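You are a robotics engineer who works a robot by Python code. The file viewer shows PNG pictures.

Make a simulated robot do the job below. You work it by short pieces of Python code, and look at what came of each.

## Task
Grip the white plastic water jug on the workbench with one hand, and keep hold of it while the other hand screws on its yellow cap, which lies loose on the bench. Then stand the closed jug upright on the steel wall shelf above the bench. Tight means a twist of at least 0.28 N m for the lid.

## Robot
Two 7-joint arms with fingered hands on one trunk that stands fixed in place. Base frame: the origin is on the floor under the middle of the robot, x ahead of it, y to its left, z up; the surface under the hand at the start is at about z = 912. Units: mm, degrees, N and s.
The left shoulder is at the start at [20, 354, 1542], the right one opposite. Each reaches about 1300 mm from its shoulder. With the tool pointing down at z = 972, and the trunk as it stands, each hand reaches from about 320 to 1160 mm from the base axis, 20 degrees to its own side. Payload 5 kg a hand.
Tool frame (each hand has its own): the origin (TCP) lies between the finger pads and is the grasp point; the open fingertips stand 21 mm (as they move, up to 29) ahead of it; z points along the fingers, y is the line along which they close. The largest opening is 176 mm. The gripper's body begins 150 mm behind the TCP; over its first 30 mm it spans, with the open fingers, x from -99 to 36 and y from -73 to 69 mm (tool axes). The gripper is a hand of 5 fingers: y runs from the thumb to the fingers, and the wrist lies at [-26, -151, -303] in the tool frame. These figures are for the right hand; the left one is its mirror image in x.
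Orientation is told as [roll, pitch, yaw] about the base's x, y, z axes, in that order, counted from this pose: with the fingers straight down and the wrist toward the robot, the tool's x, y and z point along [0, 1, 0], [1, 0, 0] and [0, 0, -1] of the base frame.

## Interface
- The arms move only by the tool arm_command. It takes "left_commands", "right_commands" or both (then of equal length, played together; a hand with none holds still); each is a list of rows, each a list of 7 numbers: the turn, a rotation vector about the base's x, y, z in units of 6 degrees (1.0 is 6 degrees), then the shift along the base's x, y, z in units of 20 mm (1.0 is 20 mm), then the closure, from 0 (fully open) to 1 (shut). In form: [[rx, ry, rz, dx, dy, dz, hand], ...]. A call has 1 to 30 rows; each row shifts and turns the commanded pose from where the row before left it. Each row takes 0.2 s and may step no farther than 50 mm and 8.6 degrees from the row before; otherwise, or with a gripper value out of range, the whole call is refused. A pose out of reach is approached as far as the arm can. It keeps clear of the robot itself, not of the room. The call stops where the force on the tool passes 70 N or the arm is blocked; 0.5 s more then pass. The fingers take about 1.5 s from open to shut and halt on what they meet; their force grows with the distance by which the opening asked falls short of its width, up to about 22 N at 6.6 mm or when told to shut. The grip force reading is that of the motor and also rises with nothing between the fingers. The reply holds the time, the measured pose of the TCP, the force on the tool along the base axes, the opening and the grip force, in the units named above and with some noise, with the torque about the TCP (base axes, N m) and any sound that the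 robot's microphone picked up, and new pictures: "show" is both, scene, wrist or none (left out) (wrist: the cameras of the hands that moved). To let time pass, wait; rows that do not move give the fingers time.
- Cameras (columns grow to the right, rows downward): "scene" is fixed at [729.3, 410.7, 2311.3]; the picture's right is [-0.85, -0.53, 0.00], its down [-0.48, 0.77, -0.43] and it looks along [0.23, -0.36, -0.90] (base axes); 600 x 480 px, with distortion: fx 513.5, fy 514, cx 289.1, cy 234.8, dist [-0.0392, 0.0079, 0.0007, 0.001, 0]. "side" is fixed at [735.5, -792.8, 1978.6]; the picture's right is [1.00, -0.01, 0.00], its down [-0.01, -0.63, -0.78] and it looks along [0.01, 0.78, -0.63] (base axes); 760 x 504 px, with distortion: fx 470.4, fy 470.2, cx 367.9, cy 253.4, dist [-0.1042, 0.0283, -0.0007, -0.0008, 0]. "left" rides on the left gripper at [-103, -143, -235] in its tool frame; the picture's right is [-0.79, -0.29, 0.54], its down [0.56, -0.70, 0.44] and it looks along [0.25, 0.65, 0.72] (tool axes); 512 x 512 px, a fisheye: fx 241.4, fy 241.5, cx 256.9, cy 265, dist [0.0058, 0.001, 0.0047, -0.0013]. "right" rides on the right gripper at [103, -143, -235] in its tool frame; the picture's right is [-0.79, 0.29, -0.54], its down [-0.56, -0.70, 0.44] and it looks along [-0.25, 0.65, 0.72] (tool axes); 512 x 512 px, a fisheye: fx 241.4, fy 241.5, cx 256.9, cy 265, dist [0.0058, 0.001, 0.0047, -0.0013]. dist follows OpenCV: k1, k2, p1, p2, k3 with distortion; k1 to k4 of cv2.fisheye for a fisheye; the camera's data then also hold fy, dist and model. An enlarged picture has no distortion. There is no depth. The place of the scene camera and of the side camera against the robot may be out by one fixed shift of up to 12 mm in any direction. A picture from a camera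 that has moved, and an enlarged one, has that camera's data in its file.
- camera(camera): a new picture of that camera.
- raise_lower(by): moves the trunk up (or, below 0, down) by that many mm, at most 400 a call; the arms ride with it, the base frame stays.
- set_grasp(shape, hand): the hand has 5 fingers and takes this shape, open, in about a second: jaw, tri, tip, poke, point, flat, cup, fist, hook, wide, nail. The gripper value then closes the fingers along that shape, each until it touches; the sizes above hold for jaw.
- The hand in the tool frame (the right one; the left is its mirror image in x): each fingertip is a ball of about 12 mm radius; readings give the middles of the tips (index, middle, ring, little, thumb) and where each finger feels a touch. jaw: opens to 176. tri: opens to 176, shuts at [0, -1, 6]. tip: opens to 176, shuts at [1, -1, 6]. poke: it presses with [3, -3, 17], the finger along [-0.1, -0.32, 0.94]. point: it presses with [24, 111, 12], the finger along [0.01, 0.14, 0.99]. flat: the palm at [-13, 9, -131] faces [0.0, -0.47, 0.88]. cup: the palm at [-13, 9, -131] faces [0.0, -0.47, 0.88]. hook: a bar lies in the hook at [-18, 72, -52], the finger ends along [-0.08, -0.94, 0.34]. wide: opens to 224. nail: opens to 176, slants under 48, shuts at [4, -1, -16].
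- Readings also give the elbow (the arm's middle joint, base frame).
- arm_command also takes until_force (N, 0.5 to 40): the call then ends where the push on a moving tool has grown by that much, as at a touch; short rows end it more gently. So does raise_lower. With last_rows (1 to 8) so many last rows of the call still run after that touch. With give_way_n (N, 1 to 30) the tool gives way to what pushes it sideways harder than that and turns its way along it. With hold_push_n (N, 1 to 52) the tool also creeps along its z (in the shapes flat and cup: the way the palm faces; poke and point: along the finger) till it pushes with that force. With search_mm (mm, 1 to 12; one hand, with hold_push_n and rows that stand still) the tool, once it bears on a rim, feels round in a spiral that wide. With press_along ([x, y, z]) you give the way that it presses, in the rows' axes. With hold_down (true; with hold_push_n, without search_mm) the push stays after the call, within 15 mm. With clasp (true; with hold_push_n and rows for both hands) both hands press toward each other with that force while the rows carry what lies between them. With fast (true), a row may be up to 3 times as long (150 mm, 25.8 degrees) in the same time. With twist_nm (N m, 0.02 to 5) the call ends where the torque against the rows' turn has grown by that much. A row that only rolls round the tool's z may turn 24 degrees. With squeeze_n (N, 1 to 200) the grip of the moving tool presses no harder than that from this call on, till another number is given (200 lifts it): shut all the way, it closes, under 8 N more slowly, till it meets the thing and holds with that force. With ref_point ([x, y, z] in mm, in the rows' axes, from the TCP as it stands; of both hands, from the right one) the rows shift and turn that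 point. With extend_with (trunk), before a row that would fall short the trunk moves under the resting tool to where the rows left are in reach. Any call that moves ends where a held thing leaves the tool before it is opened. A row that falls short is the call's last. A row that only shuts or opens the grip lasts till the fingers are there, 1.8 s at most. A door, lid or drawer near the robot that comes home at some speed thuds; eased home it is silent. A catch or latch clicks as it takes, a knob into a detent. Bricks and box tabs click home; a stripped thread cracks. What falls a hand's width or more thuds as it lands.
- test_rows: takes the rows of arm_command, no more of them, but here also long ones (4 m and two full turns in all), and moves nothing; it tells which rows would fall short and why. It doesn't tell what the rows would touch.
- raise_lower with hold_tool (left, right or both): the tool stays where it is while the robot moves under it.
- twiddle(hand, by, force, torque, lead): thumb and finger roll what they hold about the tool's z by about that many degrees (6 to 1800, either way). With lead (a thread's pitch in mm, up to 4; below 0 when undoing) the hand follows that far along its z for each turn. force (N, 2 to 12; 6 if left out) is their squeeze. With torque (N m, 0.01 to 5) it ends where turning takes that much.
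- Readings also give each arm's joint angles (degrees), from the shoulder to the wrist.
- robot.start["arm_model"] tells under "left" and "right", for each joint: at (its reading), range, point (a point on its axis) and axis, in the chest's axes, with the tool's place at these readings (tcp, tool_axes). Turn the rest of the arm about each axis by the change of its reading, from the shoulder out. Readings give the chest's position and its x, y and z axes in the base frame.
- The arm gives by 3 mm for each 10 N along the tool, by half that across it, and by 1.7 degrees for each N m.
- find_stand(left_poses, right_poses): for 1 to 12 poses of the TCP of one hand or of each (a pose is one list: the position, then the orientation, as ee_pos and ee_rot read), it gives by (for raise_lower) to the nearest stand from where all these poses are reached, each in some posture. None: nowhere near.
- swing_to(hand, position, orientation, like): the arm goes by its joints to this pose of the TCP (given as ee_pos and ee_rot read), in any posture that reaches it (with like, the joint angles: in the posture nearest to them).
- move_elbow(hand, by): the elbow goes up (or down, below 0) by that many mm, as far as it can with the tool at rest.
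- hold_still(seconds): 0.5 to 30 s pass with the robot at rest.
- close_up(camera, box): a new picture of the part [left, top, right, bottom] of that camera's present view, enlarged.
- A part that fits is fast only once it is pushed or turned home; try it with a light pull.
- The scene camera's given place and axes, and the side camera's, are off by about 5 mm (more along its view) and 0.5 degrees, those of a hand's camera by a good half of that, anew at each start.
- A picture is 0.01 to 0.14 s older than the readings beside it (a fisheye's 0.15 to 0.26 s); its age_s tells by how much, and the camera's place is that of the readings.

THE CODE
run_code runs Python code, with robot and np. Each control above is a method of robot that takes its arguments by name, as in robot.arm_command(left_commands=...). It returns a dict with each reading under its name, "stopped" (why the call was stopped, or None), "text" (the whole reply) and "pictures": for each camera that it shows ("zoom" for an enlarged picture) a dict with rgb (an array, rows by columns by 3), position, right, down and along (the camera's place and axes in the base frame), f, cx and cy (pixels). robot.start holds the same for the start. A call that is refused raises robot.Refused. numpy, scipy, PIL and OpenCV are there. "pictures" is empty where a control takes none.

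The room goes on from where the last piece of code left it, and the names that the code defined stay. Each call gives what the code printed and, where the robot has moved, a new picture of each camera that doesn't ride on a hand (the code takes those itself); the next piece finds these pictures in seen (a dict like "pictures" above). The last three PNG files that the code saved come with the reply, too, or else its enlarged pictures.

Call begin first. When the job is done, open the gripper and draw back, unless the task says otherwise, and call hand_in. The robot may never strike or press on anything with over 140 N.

Request:
begin()

```text
The code runs in /workdir/runs/start0.
time: 0.0
left_ee_pos: [763.5, 455.2, 1574.1]
left_ee_rot: [0.2, 0.2, 0.1]
left_contact_force: [0.4, -0.5, -0.1]
left_torque: [0.01, 0.03, -0.04]
left_grip_width: 175.5
left_gripper_force: 0.0
left_shape: jaw
left_fingertips: [[-10.7, 99.3, 6.3], [18.6, 100.2, 6.6], [47.6, 101.5, -0.3], [74.6, 97.7, -32.2], [0.1, -101.2, 4.2]]
left_joint angles: [84.5, 46.8, -36.9, 100.2, 63.6, -111.2, 34.8]
left_elbow: [379.7, 702.2, 1538.5]
right_ee_pos: [721.0, -333.2, 1609.4]
right_ee_rot: [-0.2, 0.0, -0.1]
right_contact_force: [1.4, -0.3, 0.0]
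right_torque: [-0.06, -0.01, 0.03]
right_grip_width: 175.6
right_gripper_force: 0.1
right_shape: jaw
right_fingertips: [[10.2, 100.3, 5.9], [-19.0, 100.5, 6.7], [-47.8, 100.8, -0.1], [-75.1, 97.9, -32.0], [0.3, -101.5, 4.4]]
right_joint angles: [99.9, 44.5, -54.8, 104.9, -106.2, 108.7, -128.4]
right_elbow: [390.3, -683.6, 1626.0]
trunk travel left (down, up): [-700.0, 101.0]
chest position: [22.2, -0.4, 1542.0]
chest axes: [[0.9999, 0.0, -0.0163], [0.0, 1.0, 0.0], [0.0163, 0.0, 0.9999]]
at 0 s; pictures: scene, side
```

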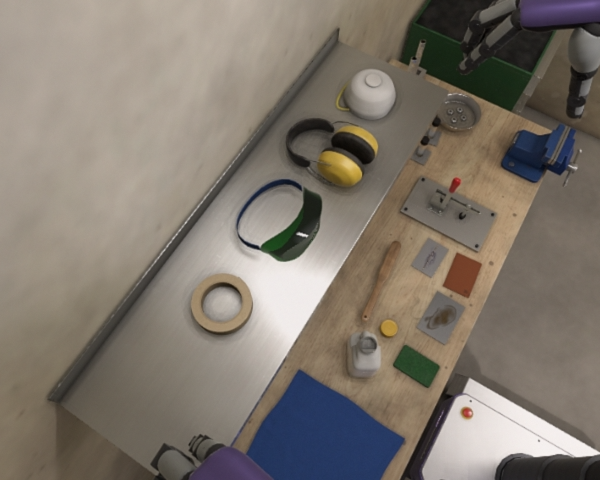

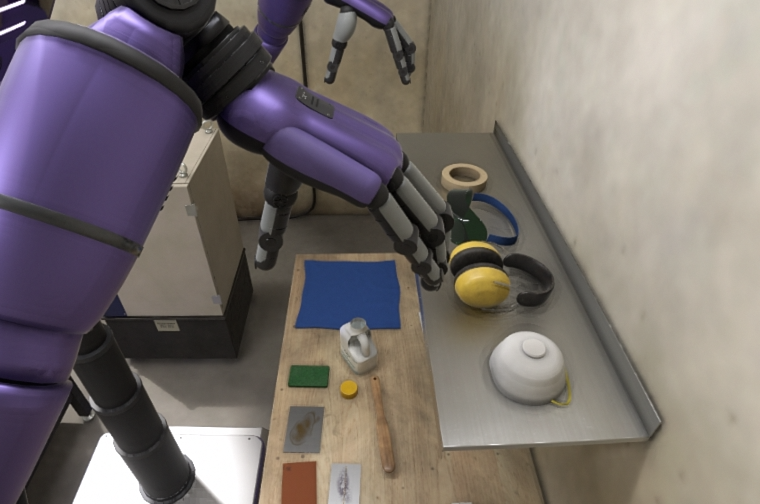

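```python
import numpy as np, cv2, json
from PIL import Image
print(robot.start.keys())
for k,p in robot.start['pictures'].items():
    print(k,{a:b for a,b in p.items() if a!='rgb'})
print(robot.start['arm_model'])
z1=robot.close_up(camera='scene',box=[330,300,430,390]); 
z2=robot.close_up(camera='side',box=[310,305,410,410]);
print(z1['text'])
for z in (z1,z2):
    print({a:b for a,b in z['pictures']['zoom'].items() if a!='rgb'}, z['pictures']['zoom']['rgb'].shape)
```

```text
dict_keys(['stopped', 'text', 'time', 'left_ee_pos', 'left_ee_rot', 'left_contact_force', 'left_torque', 'left_grip_width', 'left_gripper_force', 'left_shape', 'left_fingertips', 'left_joint angles', 'left_elbow', 'right_ee_pos', 'right_ee_rot', 'right_contact_force', 'right_torque', 'right_grip_width', 'right_gripper_force', 'right_shape', 'right_fingertips', 'right_joint angles', 'right_elbow', 'trunk travel left (down, up)', 'chest position', 'chest axes', 'pictures', 'arm_model'])
scene {'position': array([ 729.3,  410.7, 2311.3]), 'right': array([-0.8489, -0.5286,  0.    ]), 'down': array([-0.4783,  0.7681, -0.4258]), 'along': array([ 0.225 , -0.3614, -0.9048]), 'f': 513.5, 'cx': 289.1, 'cy': 234.8, 'fy': 514.0, 'dist': array([-0.0392,  0.0079,  0.0007,  0.001 ,  0.    ]), 'model': 'radial', 'age_s': 0.097}
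right {'position': array([ 578.4, -229.5, 1842.7]), 'right': array([ 0.2865, -0.7908,  0.5409]), 'down': array([-0.7034, -0.5569, -0.4416]), 'along': array([ 0.6505, -0.2539, -0.7158]), 'f': 241.4, 'cx': 256.9, 'cy': 265.0, 'fy': 241.5, 'dist': array([ 0.0058,  0.001 ,  0.0047, -0.0013]), 'model': 'fisheye', 'age_s': 0.174}
left {'position': array([ 619. ,  352.1, 1808.7]), 'right': array([-0.2868, -0.7906, -0.541 ]), 'down': array([-0.7028,  0.5574, -0.442 ]), 'along': array([ 0.651 ,  0.2534, -0.7155]), 'f': 241.4, 'cx': 256.9, 'cy': 265.0, 'fy': 241.5, 'dist': array([ 0.0058,  0.001 ,  0.0047, -0.0013]), 'model': 'fisheye', 'age_s': 0.258}
side {'position': array([ 735.5, -792.8, 1978.6]), 'right': array([ 0.9999, -0.0145,  0.    ]), 'down': array([-0.0091, -0.626 , -0.7798]), 'along': array([ 0.0113,  0.7797, -0.626 ]), 'f': 470.4, 'cx': 367.9, 'cy': 253.4, 'fy': 470.2, 'dist': array([-0.1042,  0.0283, -0.0007, -0.0008,  0.    ]), 'model': 'radial', 'age_s': 0.073}
{'left': {'at': [84.54, 46.76, -36.95, 100.19, 63.59, -111.19, 34.83], 'range': [[-66.0, 170.0], [-23.0, 147.0], [-147.0, 147.0], [2.0, 144.0], [-164.0, 164.0], [-115.0, 115.0], [-172.0, 172.0]], 'point': [[-2.4, 268.3, 0.3], [-2.4, 354.1, 0.4], [99.8, 463.2, -7.9], [356.8, 702.6, 0.8], [439.7, 647.5, 115.7], [556.3, 480.1, 353.5], [590.6, 480.2, 310.6]], 'axis': [[0.0, -1.0, 0.0], [0.0806, 0.0, 0.9967], [-0.6828, -0.7285, 0.0552], [0.5318, -0.5475, -0.6461], [-0.3721, 0.5343, -0.759], [-0.4448, -0.8204, -0.3594], [-0.6251, -0.003, 0.7805]], 'slides': [False, False, False, False, False, False, False], 'tcp': [715.9, 454.9, 55.3], 'tool_axes': [[-0.0012, 1.0, 0.0029], [0.9996, 0.0011, 0.0295], [0.0295, 0.003, -0.9996]]}, 'right': {'at': [99.88, 44.47, -54.78, 104.93, -106.15, 108.69, -128.4], 'range': [[-66.0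, 170.0], [-23.0, 147.0], [-147.0, 147.0], [2.0, 144.0], [-164.0, 164.0], [-115.0, 115.0], [-172.0, 172.0]], 'point': [[-2.4, -268.4, 0.3], [-2.4, -354.2, 0.3], [102.6, -459.1, 20.2], [364.3, -682.5, 91.2], [431.7, -592.2, 193.2], [513.0, -359.1, 386.3], [547.4, -359.3, 343.4]], 'axis': [[0.0, -1.0, 0.0], [0.1859, 0.0, -0.9826], [0.7012, -0.7005, 0.1326], [-0.5488, -0.4116, 0.7276], [0.2592, 0.7437, 0.6162], [-0.6107, 0.6205, -0.492], [0.6257, -0.0026, -0.78]], 'slides': [False, False, False, False, False, False, False], 'tcp': [672.8, -333.8, 88.3], 'tool_axes': [[0.001, 1.0, -0.0026], [0.9995, -0.0009, 0.0303], [0.0303, -0.0026, -0.9995]]}}
5.28 times; it has an f, cx and cy of its own
{'position': array([ 729.3,  410.7, 2311.3]), 'right': array([-0.8489, -0.5286,  0.    ]), 'down': array([-0.4783,  0.7681, -0.4258]), 'along': array([ 0.225 , -0.3614, -0.9048]), 'f': 2711.0, 'cx': -181.7, 'cy': -344.1, 'age_s': 0.097} (479, 600, 3)
{'position': array([ 735.5, -792.8, 1978.6]), 'right': array([ 0.9999, -0.0145,  0.    ]), 'down': array([-0.0091, -0.626 , -0.7798]), 'along': array([ 0.0113,  0.7797, -0.626 ]), 'f': 2214.5, 'cx': 417.3, 'cy': -243.3, 'age_s': 0.073} (505, 760, 3)
at 0 s; pictures: 002_zoom.png, 003_zoom.png
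```

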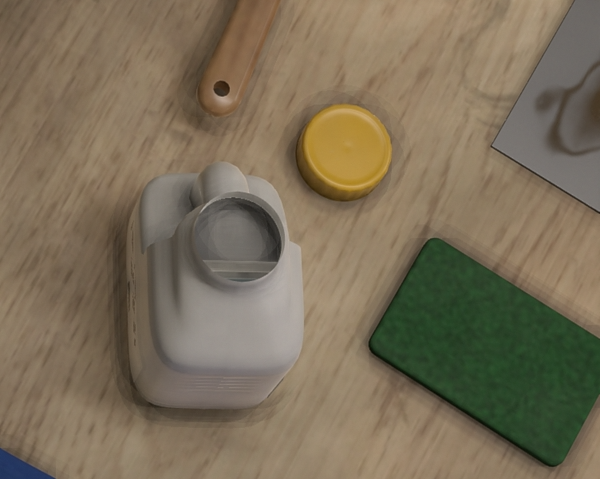

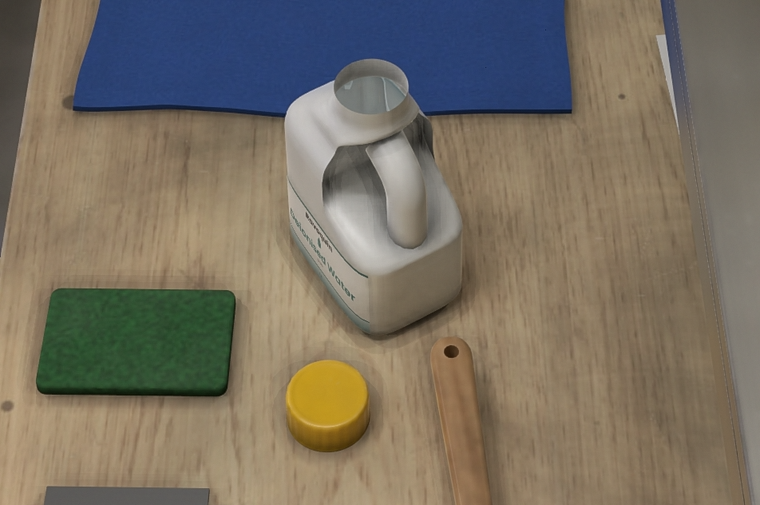

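```python
from scipy.spatial.transform import Rotation as Rot
def ray(p,u,v):
    fy=p.get('fy',p['f'])
    K=np.array([[p['f'],0,p['cx']],[0,fy,p['cy']],[0,0,1.]])
    pt=np.array([[[u,v]]],float)
    if p.get('model')=='fisheye':
        x,y=cv2.fisheye.undistortPoints(pt,K,np.array(p['dist'],float))[0,0]
    elif p.get('model')=='radial':
        x,y=cv2.undistortPoints(pt,K,np.array(p['dist'],float))[0,0]
    else:
        x,y=(u-p['cx'])/p['f'],(v-p['cy'])/fy
    d=x*p['right']+y*p['down']+p['along']
    return np.array(p['position'],float),d/np.linalg.norm(d)
def proj(p,P):
    P=np.atleast_2d(np.array(P,float))-p['position']
    C=np.stack([P@p['right'],P@p['down'],P@p['along']],1)
    fy=p.get('fy',p['f'])
    K=np.array([[p['f'],0,p['cx']],[0,fy,p['cy']],[0,0,1.]])
    if p.get('model')=='fisheye':
        return cv2.fisheye.projectPoints(C[None],np.zeros(3),np.zeros(3),K,np.array(p['dist'],float))[0][0]
    d=np.array(p['dist'],float) if p.get('model')=='radial' else np.zeros(5)
    return cv2.projectPoints(C,np.zeros(3),np.zeros(3),K,d)[0][:,0]
def onz(p,u,v,z):
    o,d=ray(p,u,v); return o+d*(z-o[2])/d[2]
def tri(*obs):
    A=np.zeros((3,3));b=np.zeros(3);rs=[ray(*o) for o in obs]
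    for o,d in rs:
        M=np.eye(3)-np.outer(d,d);A+=M;b+=M@o
    P=np.linalg.solve(A,b)
    return P.round(1),[round(float(np.linalg.norm(np.cross(P-o,d))),1) for o,d in rs]
np.set_printoptions(suppress=True,precision=2,linewidth=160)
Z1=z1['pictures']['zoom'];Z2=z2['pictures']['zoom']
print('cap top',tri((Z1,346,145),(Z2,328,393)))
print('neck top',tri((Z1,238,236),(Z2,371,86)))
print('hole',tri((Z1,221,88),(Z2,451,351)))
print('sponge',tri((Z1,432,238),(Z2,233,388)),tri((Z1,370,343),(Z2,235,291)))
S=robot.start['pictures']['scene'];D=robot.start['pictures']['side']
print('shelf corner',tri((S,447,91),(D,443,446)))
print('shelf corner back',tri((S,338,41),(D,648,438)))
print('shelf far back',tri((S,61,404),(D,494,133)))
print('tape',tri((S,221,301),(D,464,173)))
def save(p,name,scale=1):
    im=Image.fromarray(np.asarray(p['rgb'] if isinstance(p,dict) else p).astype(np.uint8))
    if scale!=1: im=im.resize((int(im.width*scale),int(im.height*scale)),Image.LANCZOS)
    im.save(name)
save(robot.start['pictures']['left'],'l.png',1.5);save(robot.start['pictures']['right'],'r.png',1.5);save(S,'s.png',2)
```

```text
cap top (array([694.1, -49. , 925.6]), [2.2, 2.2])
neck top (array([ 720.1,   59.7, 1057.8]), [1.8, 1.8])
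hole (array([763.2, -35.6, 944.2]), [2.1, 2.1])
sponge (array([636.3, -33.7, 910.1]), [5.3, 5.3]) (array([636.8,  32. , 912.6]), [2.8, 2.8])
shelf corner (array([ 843.7, -468.8, 1380. ]), [0.9, 0.9])
shelf corner back (array([1136.6, -470.5, 1380.2]), [0.2, 0.2])
shelf far back (array([1132.8,  527.9, 1380.8]), [5.1, 5.1])
tape (array([ 988.5,  230.3, 1409.9]), [0.1, 0.1])
at 0 s; pictures: l.png, r.png, s.png
```

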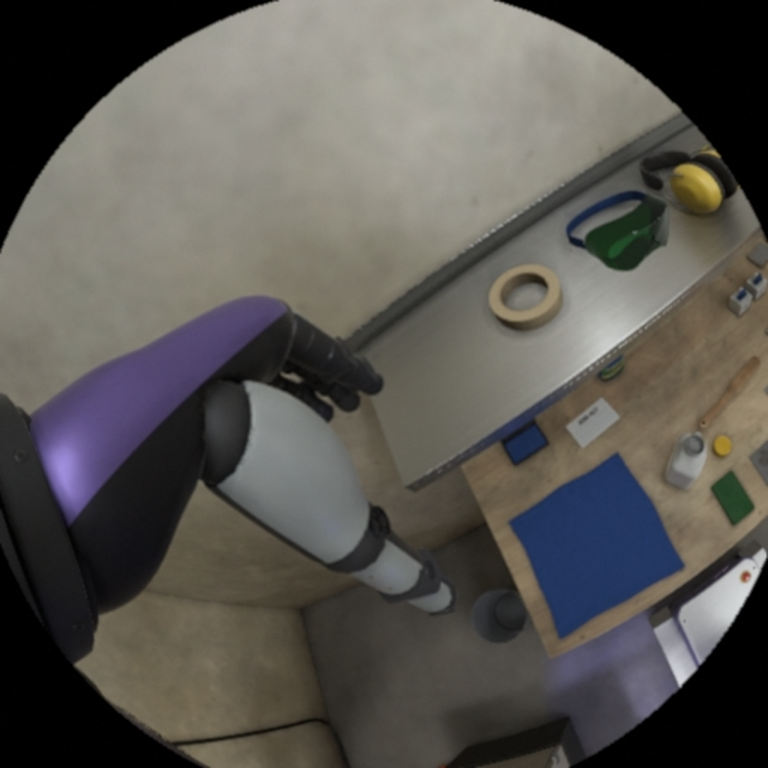

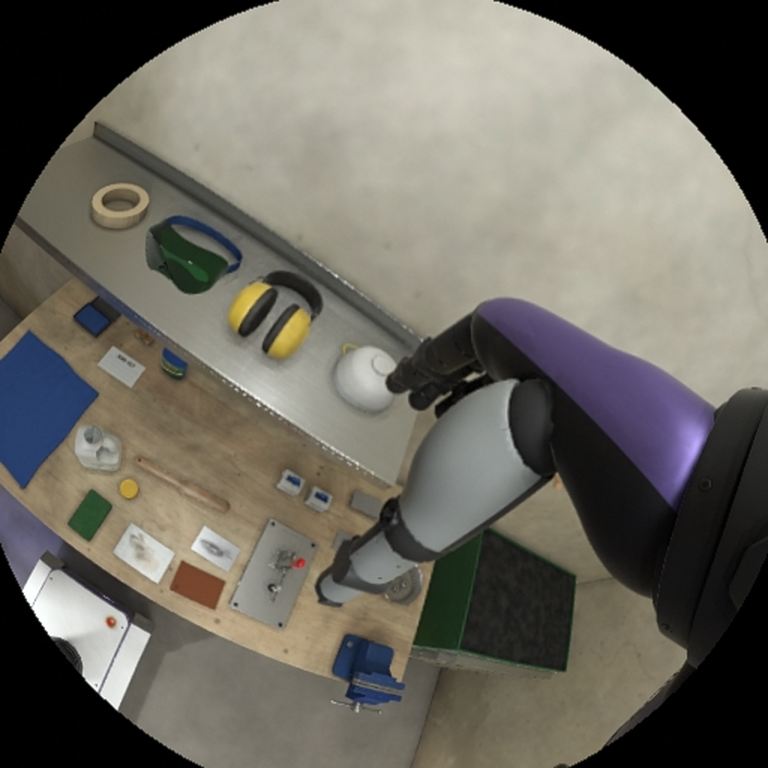

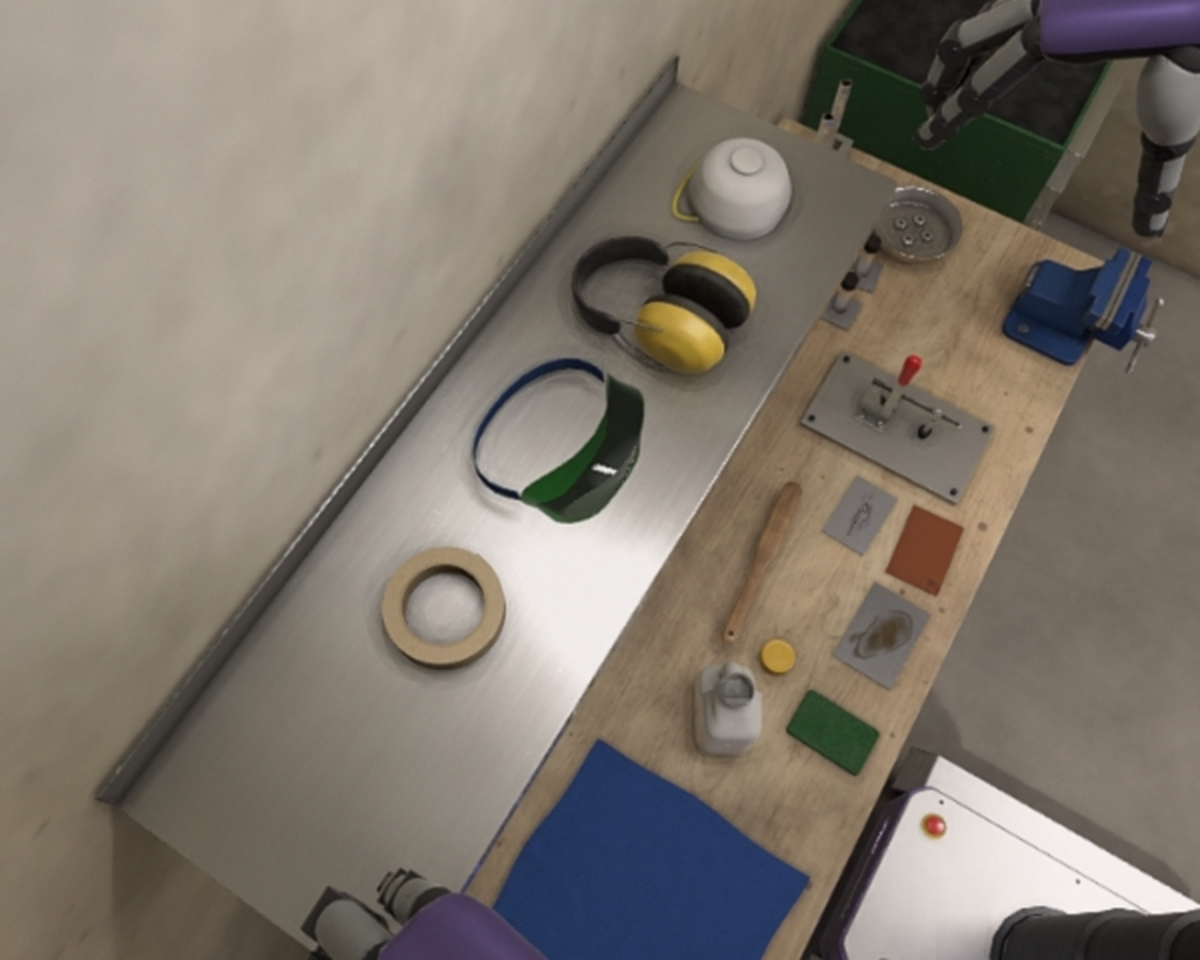

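```python
def zoom(cam,P,half,pic=None):
    p=pic or robot.camera(camera=cam)['pictures'][cam]
    u,v=proj(p,P)[0]
    H,W=p['rgb'].shape[:2]
    box=[int(max(0,u-half)),int(max(0,v-half)),int(min(W,u+half)),int(min(H,v+half))]
    return robot.close_up(camera=cam,box=box)['pictures']['zoom']
ZL=zoom('left',[720,20,970],45); ZR=zoom('right',[720,20,970],45)
for z in (ZL,ZR): print({a:b for a,b in z.items() if a!='rgb'}, z['rgb'].shape)
print(proj(ZL,[[720.1,59.7,1057.8],[694.1,-49,925.6]]),proj(ZR,[[720.1,59.7,1057.8],[694.1,-49,925.6]]))
```

```text
{'position': array([ 619. ,  352.1, 1808.7]), 'right': array([-0.29, -0.79, -0.54]), 'down': array([-0.7 ,  0.56, -0.44]), 'along': array([ 0.65,  0.25, -0.72]), 'f': 504.5, 'cx': -406.4, 'cy': 131.7, 'age_s': 0.258} (512, 512, 3)
{'position': array([ 578.4, -229.5, 1842.7]), 'right': array([ 0.29, -0.79,  0.54]), 'down': array([-0.7 , -0.56, -0.44]), 'along': array([ 0.65, -0.25, -0.72]), 'f': 615.9, 'cx': 913.9, 'cy': 84.7, 'age_s': 0.174} (512, 512, 3)
[[173.84 225.03]
 [267.3  230.99]] [[263.97 175.81]
 [370.05 285.02]]
at 0 s; pictures: 005_zoom.png, 007_zoom.png
```

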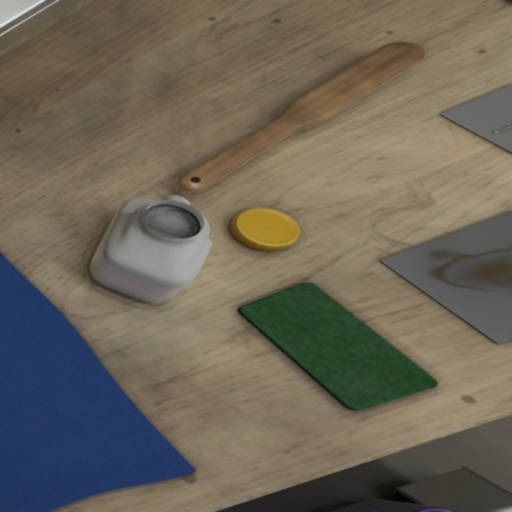

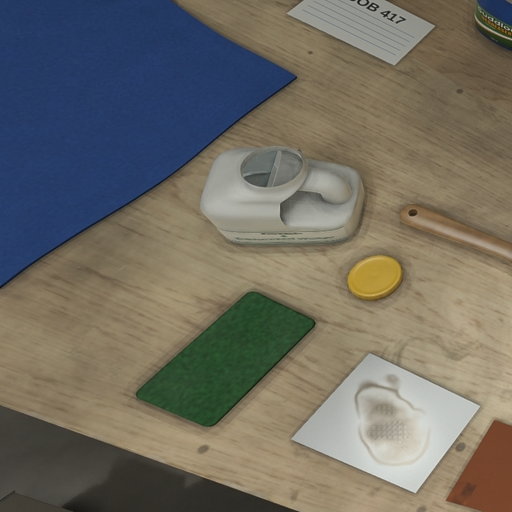

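```python
print('cap',tri((ZL,267,228),(ZR,376,275)), tri((ZL,267,228),(ZR,376,275),(Z1,346,145),(Z2,328,393)))
print('neck',tri((ZL,172,220),(ZR,271,167)), tri((ZL,172,220),(ZR,271,167),(Z1,238,236),(Z2,371,86)))
print('hole',tri((ZL,195,180),(ZR,412,213)))
print('cloth corner',tri((ZL,194,469),(ZR,-2,286)))
# outline of jug base
for uv in [(289,240),(368,333),(385,334),(461,298)]: print('side base',onz(Z2,*uv,912))
for uv in [(150,404),(255,407),(128,365)]: print('scene base',onz(Z1,*uv,912))
for uv in [(232,245),(345,243),(362,215)]: print('right base',onz(ZR,*uv,912))
for uv in [(95,283),(155,303)]: print('left base',onz(ZL,*uv,912))
print('cap dia',np.linalg.norm(onz(Z2,286,396,935)-onz(Z2,370,396,935)),'neck dia',np.linalg.norm(onz(Z2,334,86,1060)-onz(Z2,409,86,1060)))
print('cap bottom front',onz(Z2,328,451,912),'top front',onz(Z2,328,426,935),'top back',onz(Z2,328,360,935))
R0=np.array([[0,1,0],[1,0,0],[0,0,-1.]]).T
def Rm(rpy): return Rot.from_euler('xyz',rpy,degrees=True).as_matrix()@R0
def rpy(R): return Rot.from_matrix(R@R0.T).as_euler('xyz',degrees=True)
def side_R(az,tilt):
    # left hand, tool z along azimuth az, tilted down; y horizontal
    a=np.radians(az);t=np.radians(tilt)
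    z=np.array([np.cos(a)*np.cos(t),np.sin(a)*np.cos(t),-np.sin(t)])
    y=np.array([-np.sin(a),np.cos(a),0]); x=np.cross(y,z)
    return np.stack([x,y,z],1)
RL=side_R(-58,20);print(RL,rpy(RL))
print(robot.find_stand(left_poses=[[715,65,995,*rpy(RL)],[650,170,1040,*rpy(RL)]],right_poses=[[694,-49,930,0,0,0],[720,60,1060,0,0,45],[720,60,1060,0,0,-45]])['text'])
print(robot.find_stand(left_poses=[[930,400,1465,*rpy(RL)],[930,400,1465,*rpy(side_R(-20,20))]])['text'])
print('bench edge',onz(D,296,255,912),onz(D,260,503,912),onz(D,405,254,912))
```

```text
cap (array([699.9, -47.8, 934.6]), [3.9, 3.9]) (array([697.3, -48.9, 929.5]), [1.1, 7.4, 5.4, 2.5])
neck (array([ 725.9,   59.3, 1064.6]), [2.0, 2.0]) (array([ 723.2,   59.2, 1061.3]), [1.4, 5.4, 5.1, 2.4])
hole (array([768.2, -34.6, 956.2]), [2.2, 2.2])
cloth corner (array([554.6, 181.5, 926.6]), [21.1, 21.1])
side base [670.37  69.82 912.  ]
side base [718.35   1.25 912.  ]
side base [728.22   0.4  912.  ]
side base [773.13  25.36 912.  ]
scene base [714.45 117.62 912.  ]
scene base [668.74  90.91 912.  ]
scene base [733.32 106.54 912.  ]
right base [676.2   80.84 912.  ]
right base [722.02   4.01 912.  ]
right base [754.6   12.83 912.  ]
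left base [719.42 115.8  912.  ]
left base [675.96  85.03 912.  ]
cap dia 46.51034786951735 neck dia 41.93099333264628
cap bottom front [696.44 -77.21 912.  ] top front [697.02 -76.93 935.  ] top back [696.29 -33.86 935.  ]
[[-0.18  0.85  0.5 ]
 [ 0.29  0.53 -0.8 ]
 [-0.94  0.   -0.34]] [-70.   0.  32.]
by: 0.0
by: 0.0
bench edge [494.79 530.16 912.  ] [ 502.05 -348.94  912.  ] [888.97 530.25 912.  ]
at 0 s; pictures: scene, side
```

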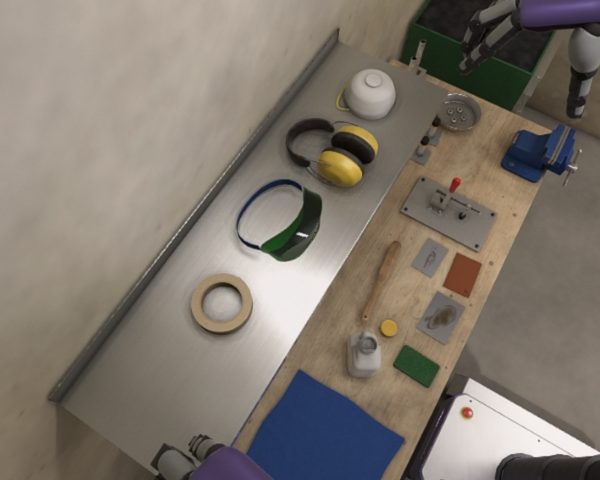

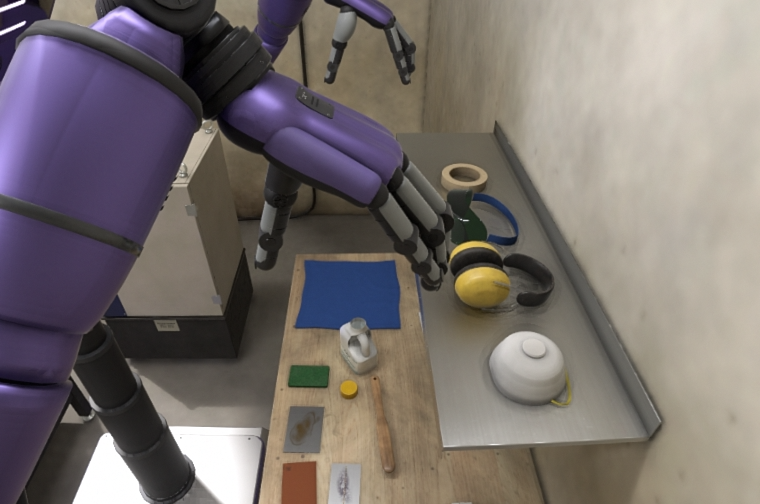

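```python
ST=dict(robot.start)
def upd(r):
    ST.update({k:v for k,v in r.items() if k not in('pictures',)}); return r
def pose(h): return np.array(ST[h+'_ee_pos'],float),Rm(ST[h+'_ee_rot'])
def mkrows(p0,R0_,wps,g,step=40,astep=7.5):
    rows=[]
    for p1,R1 in wps:
        p1=np.array(p1,float)
        rv=Rot.from_matrix(R1@R0_.T).as_rotvec(degrees=True)
        n=int(max(1,np.ceil(np.linalg.norm(p1-p0)/step),np.ceil(np.linalg.norm(rv)/astep)))
        rows+=[[*(rv/n/6).tolist(),*((p1-p0)/n/20).tolist(),g] for _ in range(n)]
        p0,R0_=p1,R1
    return rows
G={'left':0.,'right':0.}
def brief(r,hs=('left','right')):
    print('t',r.get('time'),'stopped:',r.get('stopped'))
    for h in hs:
        print(h,'pos',ST[h+'_ee_pos'],'rot',ST[h+'_ee_rot'],'F',ST[h+'_contact_force'],'T',ST[h+'_torque'],'w',ST[h+'_grip_width'],'gf',ST[h+'_gripper_force'],'\n   q',ST[h+'_joint angles'],'elb',ST[h+'_elbow'])
    ex={k:v for k,v in r.items() if k not in robot.start}
    if ex: print(ex)
def go(h,wps,step=40,astep=7.5,g=None,quiet=False,**kw):
    if g is not None: G[h]=g
    rows=mkrows(*pose(h),wps,G[h],step,astep)
    for i in range(0,len(rows),30):
        r=upd(robot.arm_command(**{h+'_commands':rows[i:i+30]},**kw))
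        if r['stopped']: break
    if not quiet: brief(r,(h,))
    return r
def test(h,wps,step=40,astep=7.5):
    rows=mkrows(*pose(h),wps,G[h],step,astep)
    if len(rows)>30: rows=mkrows(*pose(h),wps,G[h],2000,170)
    print(len(rows),robot.test_rows(**{h+'_commands':rows})['text'])
RL=side_R(-58,15)
JC=np.array([723,59,0.]); U=np.array([np.cos(np.radians(-58)),np.sin(np.radians(-58)),0])
pre=JC-U*170+[0,0,1060]; print(pre)
wl=[([620,420,1574],Rm([0,0,0])),([600,330,1300],side_R(-58,50)),(pre,RL)]
test('left',wl)
wr=[([620,-300,1609],Rm([0,0,0])),([620,-200,1150],Rm([0,0,0]))]
test('right',wr)
```

```text
[ 632.91  203.17 1060.  ]
19 left hand would fall short: row 11, 12, 13 (row 11: joint 4 at its end (1 is at the shoulder); short by 13.0 mm and 2.0 degrees; another posture of the arm reaches the last pose; with extend_with the robot looks for a place from which the rows are in reach)
left fingertips at the last pose, as now bent (base frame): [[719.0, 250.0, 1070.0], [715.0, 255.0, 1041.0], [708.0, 268.0, 1015.0], [686.0, 298.0, 997.0], [546.0, 147.0, 1060.0]]
15 every row is in reach
right fingertips at the last pose, as now bent (base frame): [[717.0, -190.0, 1144.0], [717.0, -220.0, 1143.0], [718.0, -249.0, 1150.0], [715.0, -276.0, 1182.0], [516.0, -201.0, 1146.0]]
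at 0 s; pictures: scene, side
```

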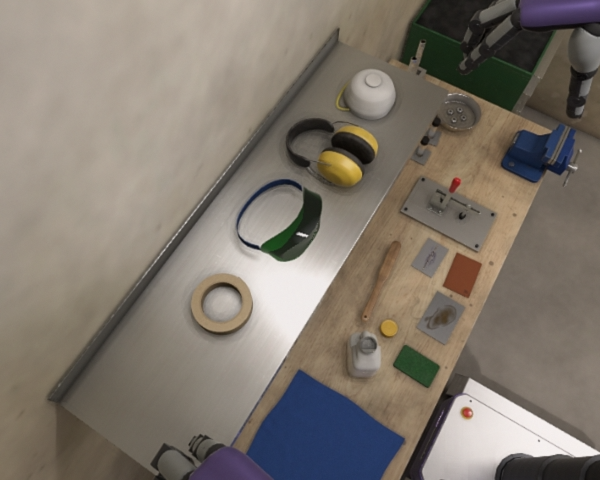

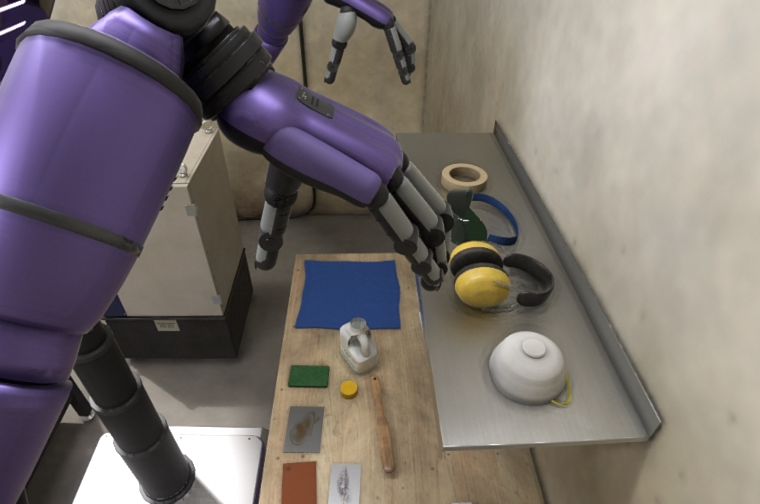

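```python
wl=[([640,420,1574],Rm([0,0,0])),([640,380,1250],Rm([-15,0,5])),([640,260,1110],side_R(-58,30)),(pre,RL)]
rows=mkrows(*pose('left'),wl,0)
t=robot.test_rows(left_commands=rows)['text'];print(t)
if 'every row is in reach' in t:
    go('left',wl)
    go('right',wr)
    a=robot.camera(camera='left')['pictures']['left'];b=robot.camera(camera='right')['pictures']['right']
    save(a,'l.png',1.5);save(b,'r.png',1.5)
```

```text
every row is in reach
left fingertips at the last pose, as now bent (base frame): [[719.0, 250.0, 1070.0], [715.0, 256.0, 1041.0], [708.0, 268.0, 1015.0], [686.0, 299.0, 997.0], [546.0, 147.0, 1060.0]]
t 5.2 stopped: None
left pos [630.7, 204.7, 1061.7] rot [-75.0, -0.2, 32.2] F [-0.1, 0.3, 1.3] T [0.05, -0.03, -0.06] w 175.8 gf 0.0 
   q [-15.5, 35.6, -22.7, 123.1, -24.9, -20.6, 131.0] elb [-57.8, 631.5, 1136.5]
{"left joints allow a turn about the tool's z of": [320.0, -130.0]}
t 9.3 stopped: None
right pos [617.1, -197.6, 1148.0] rot [0.0, -0.2, 0.0] F [-0.1, 0.7, -0.4] T [0.0, -0.02, 0.0] w 175.9 gf 0.0 
   q [80.7, 45.2, -91.5, 132.9, -138.4, 87.5, -90.8] elb [393.1, -684.9, 1474.7]
{"right joints allow a turn about the tool's z of": [290.0, -60.0]}
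at 9 s; pictures: scene, side, l.png, r.png
```

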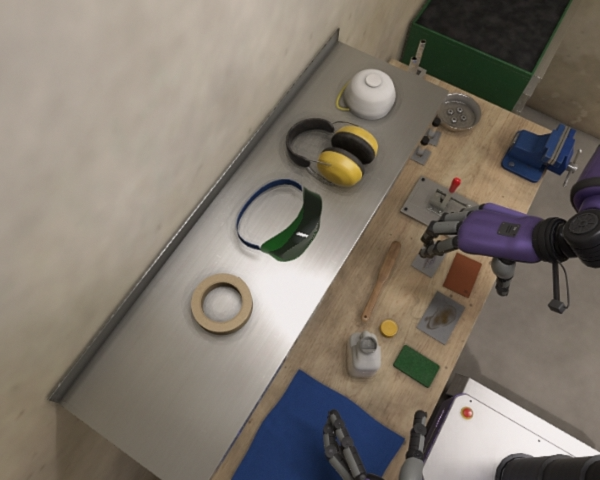

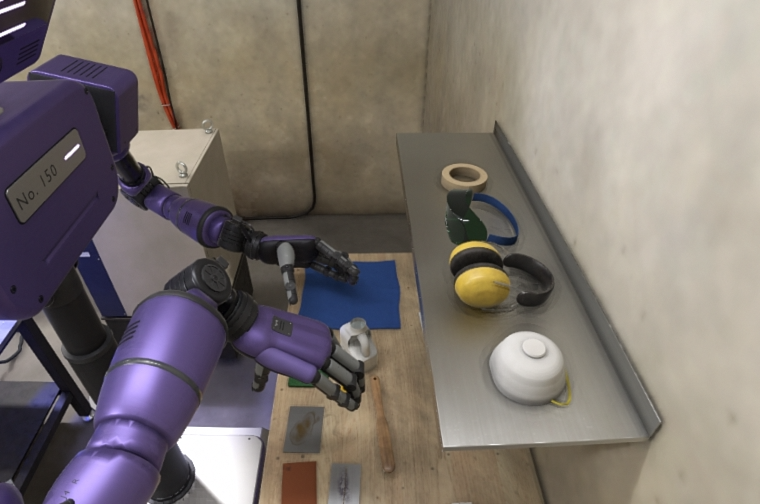

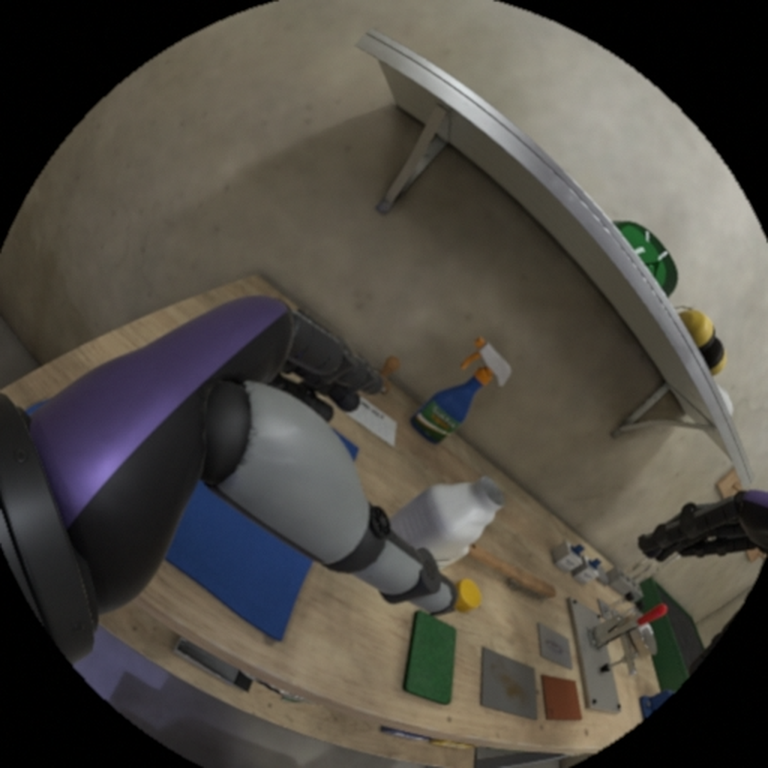

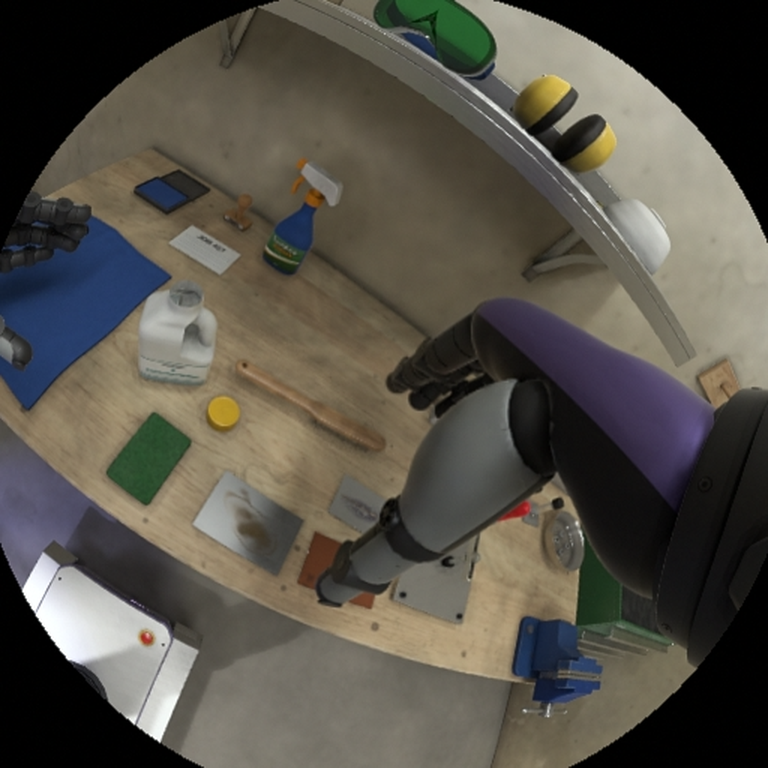

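```python
ZL=zoom('left',[720,40,990],55); ZR=zoom('right',[720,20,980],55)
for z in (ZL,ZR): print({a:b for a,b in z.items() if a!='rgb'}, z['rgb'].shape)
print(proj(ZL,[[723,59,1062],[697,-49,935]]),proj(ZR,[[723,59,1062],[697,-49,935]]))
save(ZL,'l.png',2);save(ZR,'r.png',2)
```

```text
{'position': array([ 402.1,  295.9, 1221. ]), 'right': array([ 0.14, -0.77,  0.62]), 'down': array([-0.44, -0.61, -0.65]), 'along': array([ 0.89, -0.18, -0.43]), 'f': 865.8, 'cx': 25.8, 'cy': -122.9, 'age_s': 0.238} (512, 512, 3)
{'position': array([ 474.8,  -94.3, 1384.1]), 'right': array([ 0.29, -0.79,  0.54]), 'down': array([-0.7 , -0.56, -0.45]), 'along': array([ 0.65, -0.25, -0.71]), 'f': 766.1, 'cx': 740.8, 'cy': 377.6, 'age_s': 0.187} (512, 512, 3)
[[309.09 113.72]
 [276.68 399.24]] [[254.97 127.03]
 [378.36 410.22]]
at 9 s; pictures: l.png, r.png
```

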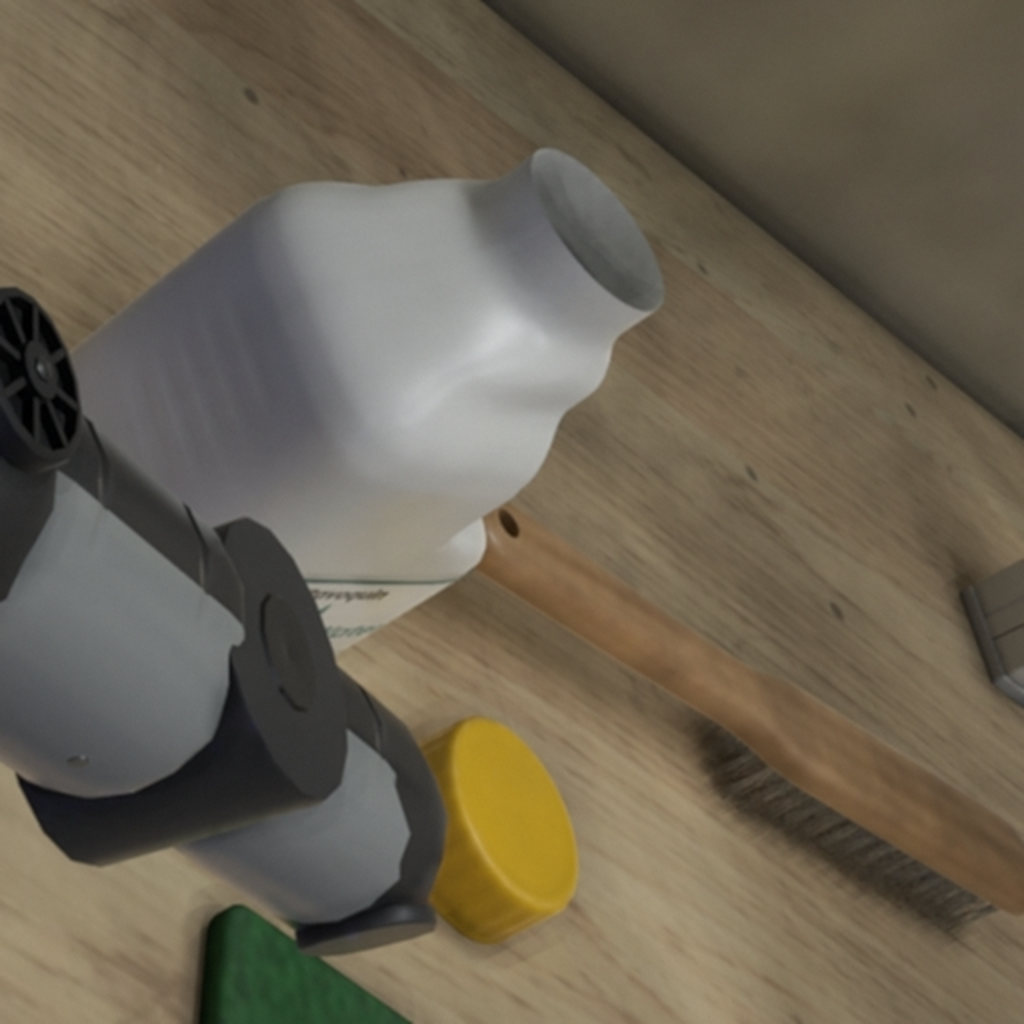

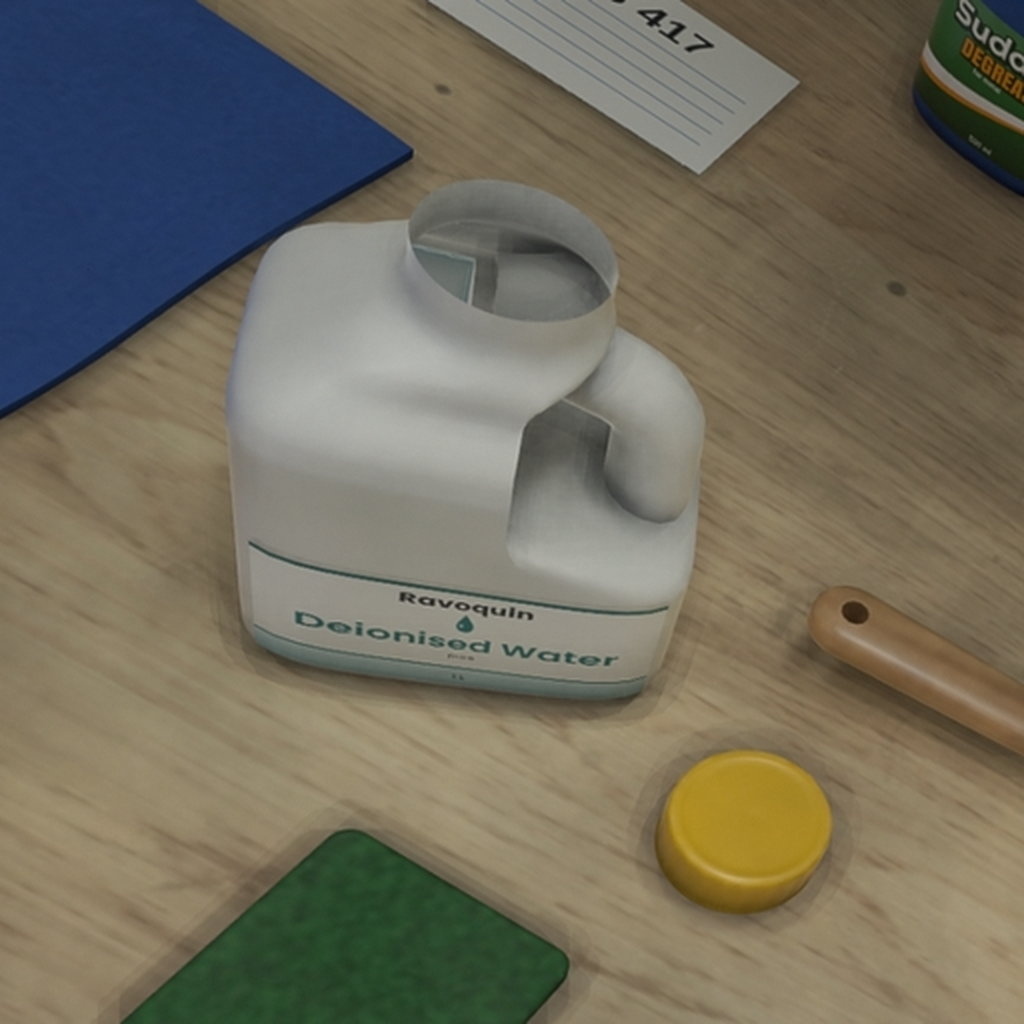

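```python
print('neck',tri((ZL,298.2,114.8),(ZR,256.8,125.3)))
print('cap',tri((ZL,256.3,407.3),(ZR,374.3,407.3)))
print('hole',tri((ZL,253.8,260.8),(ZR,426.8,305.8)))
for uv in [(290,662),(450,686),(610,699)]: print('base edge',onz(ZR,uv[0]/2,uv[1]/2,914))
def circ(c,r,n=48,R=np.eye(3)):
    t=np.linspace(0,2*np.pi,n); return np.array(c)+np.stack([r*np.cos(t),r*np.sin(t),0*t],1)@R.T
def overlay(p,curves,name,scale=2):
    im=cv2.resize(np.ascontiguousarray(p['rgb']).astype(np.uint8),None,fx=scale,fy=scale,interpolation=cv2.INTER_CUBIC)
    cols=[(255,0,0),(0,255,0),(0,0,255),(255,0,255),(0,255,255)]
    for i,c in enumerate(curves):
        uv=(proj(p,c)+.5)*scale-.5
        if len(uv)==1: cv2.circle(im,tuple(int(round(x)) for x in uv[0]),4,cols[i%5],1)
        else: cv2.polylines(im,[np.round(uv*8).astype(np.int32)],False,cols[i%5],1,cv2.LINE_AA,3)
    if name: Image.fromarray(im).save(name)
    return im
def rrect(c,az,L,W,r,z):
    a=np.radians(az);u=np.array([np.cos(a),np.sin(a),0]);v=np.array([-np.sin(a),np.cos(a),0]);P=[]
    for k,(sx,sy) in enumerate([(1,1),(-1,1),(-1,-1),(1,-1)]):
        for t in np.radians(np.linspace(90*k,90*k+90,6)):
            P.append(np.array([c[0],c[1],z])+u*(sx*(L/2-r)+r*np.cos(t))+v*(sy*(W/2-r)+r*np.sin(t)))
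    return np.array(P+[P[0]])
N=tri((ZL,298.2,114.8),(ZR,256.8,125.3))[0]; C=tri((ZL,256.3,407.3),(ZR,374.3,407.3))[0]
cur=[circ(N,21),rrect(N,-58,112,72,12,916),rrect(N,-58,112,72,12,1012),circ(C,23),circ([C[0],C[1],912],23)]
overlay(ZL,cur,'l.png');overlay(ZR,cur,'r.png');
im=np.concatenate([overlay(Z1,cur,None,1.5)[:700],overlay(Z2,cur,None,1.5)[:700,200:900]],1);save(im,'s.png')
```

```text
neck (array([ 726.4,   60.4, 1057.6]), [1.2, 1.2])
cap (array([699.5, -46.2, 923.9]), [3.2, 3.2])
hole (array([769.9, -33.1, 943.5]), [1.8, 1.8])
base edge [676.22  74.9  914.  ]
base edge [694.06  42.21 914.  ]
base edge [716.76   8.49 914.  ]
at 9 s; pictures: l.png, r.png, s.png
```

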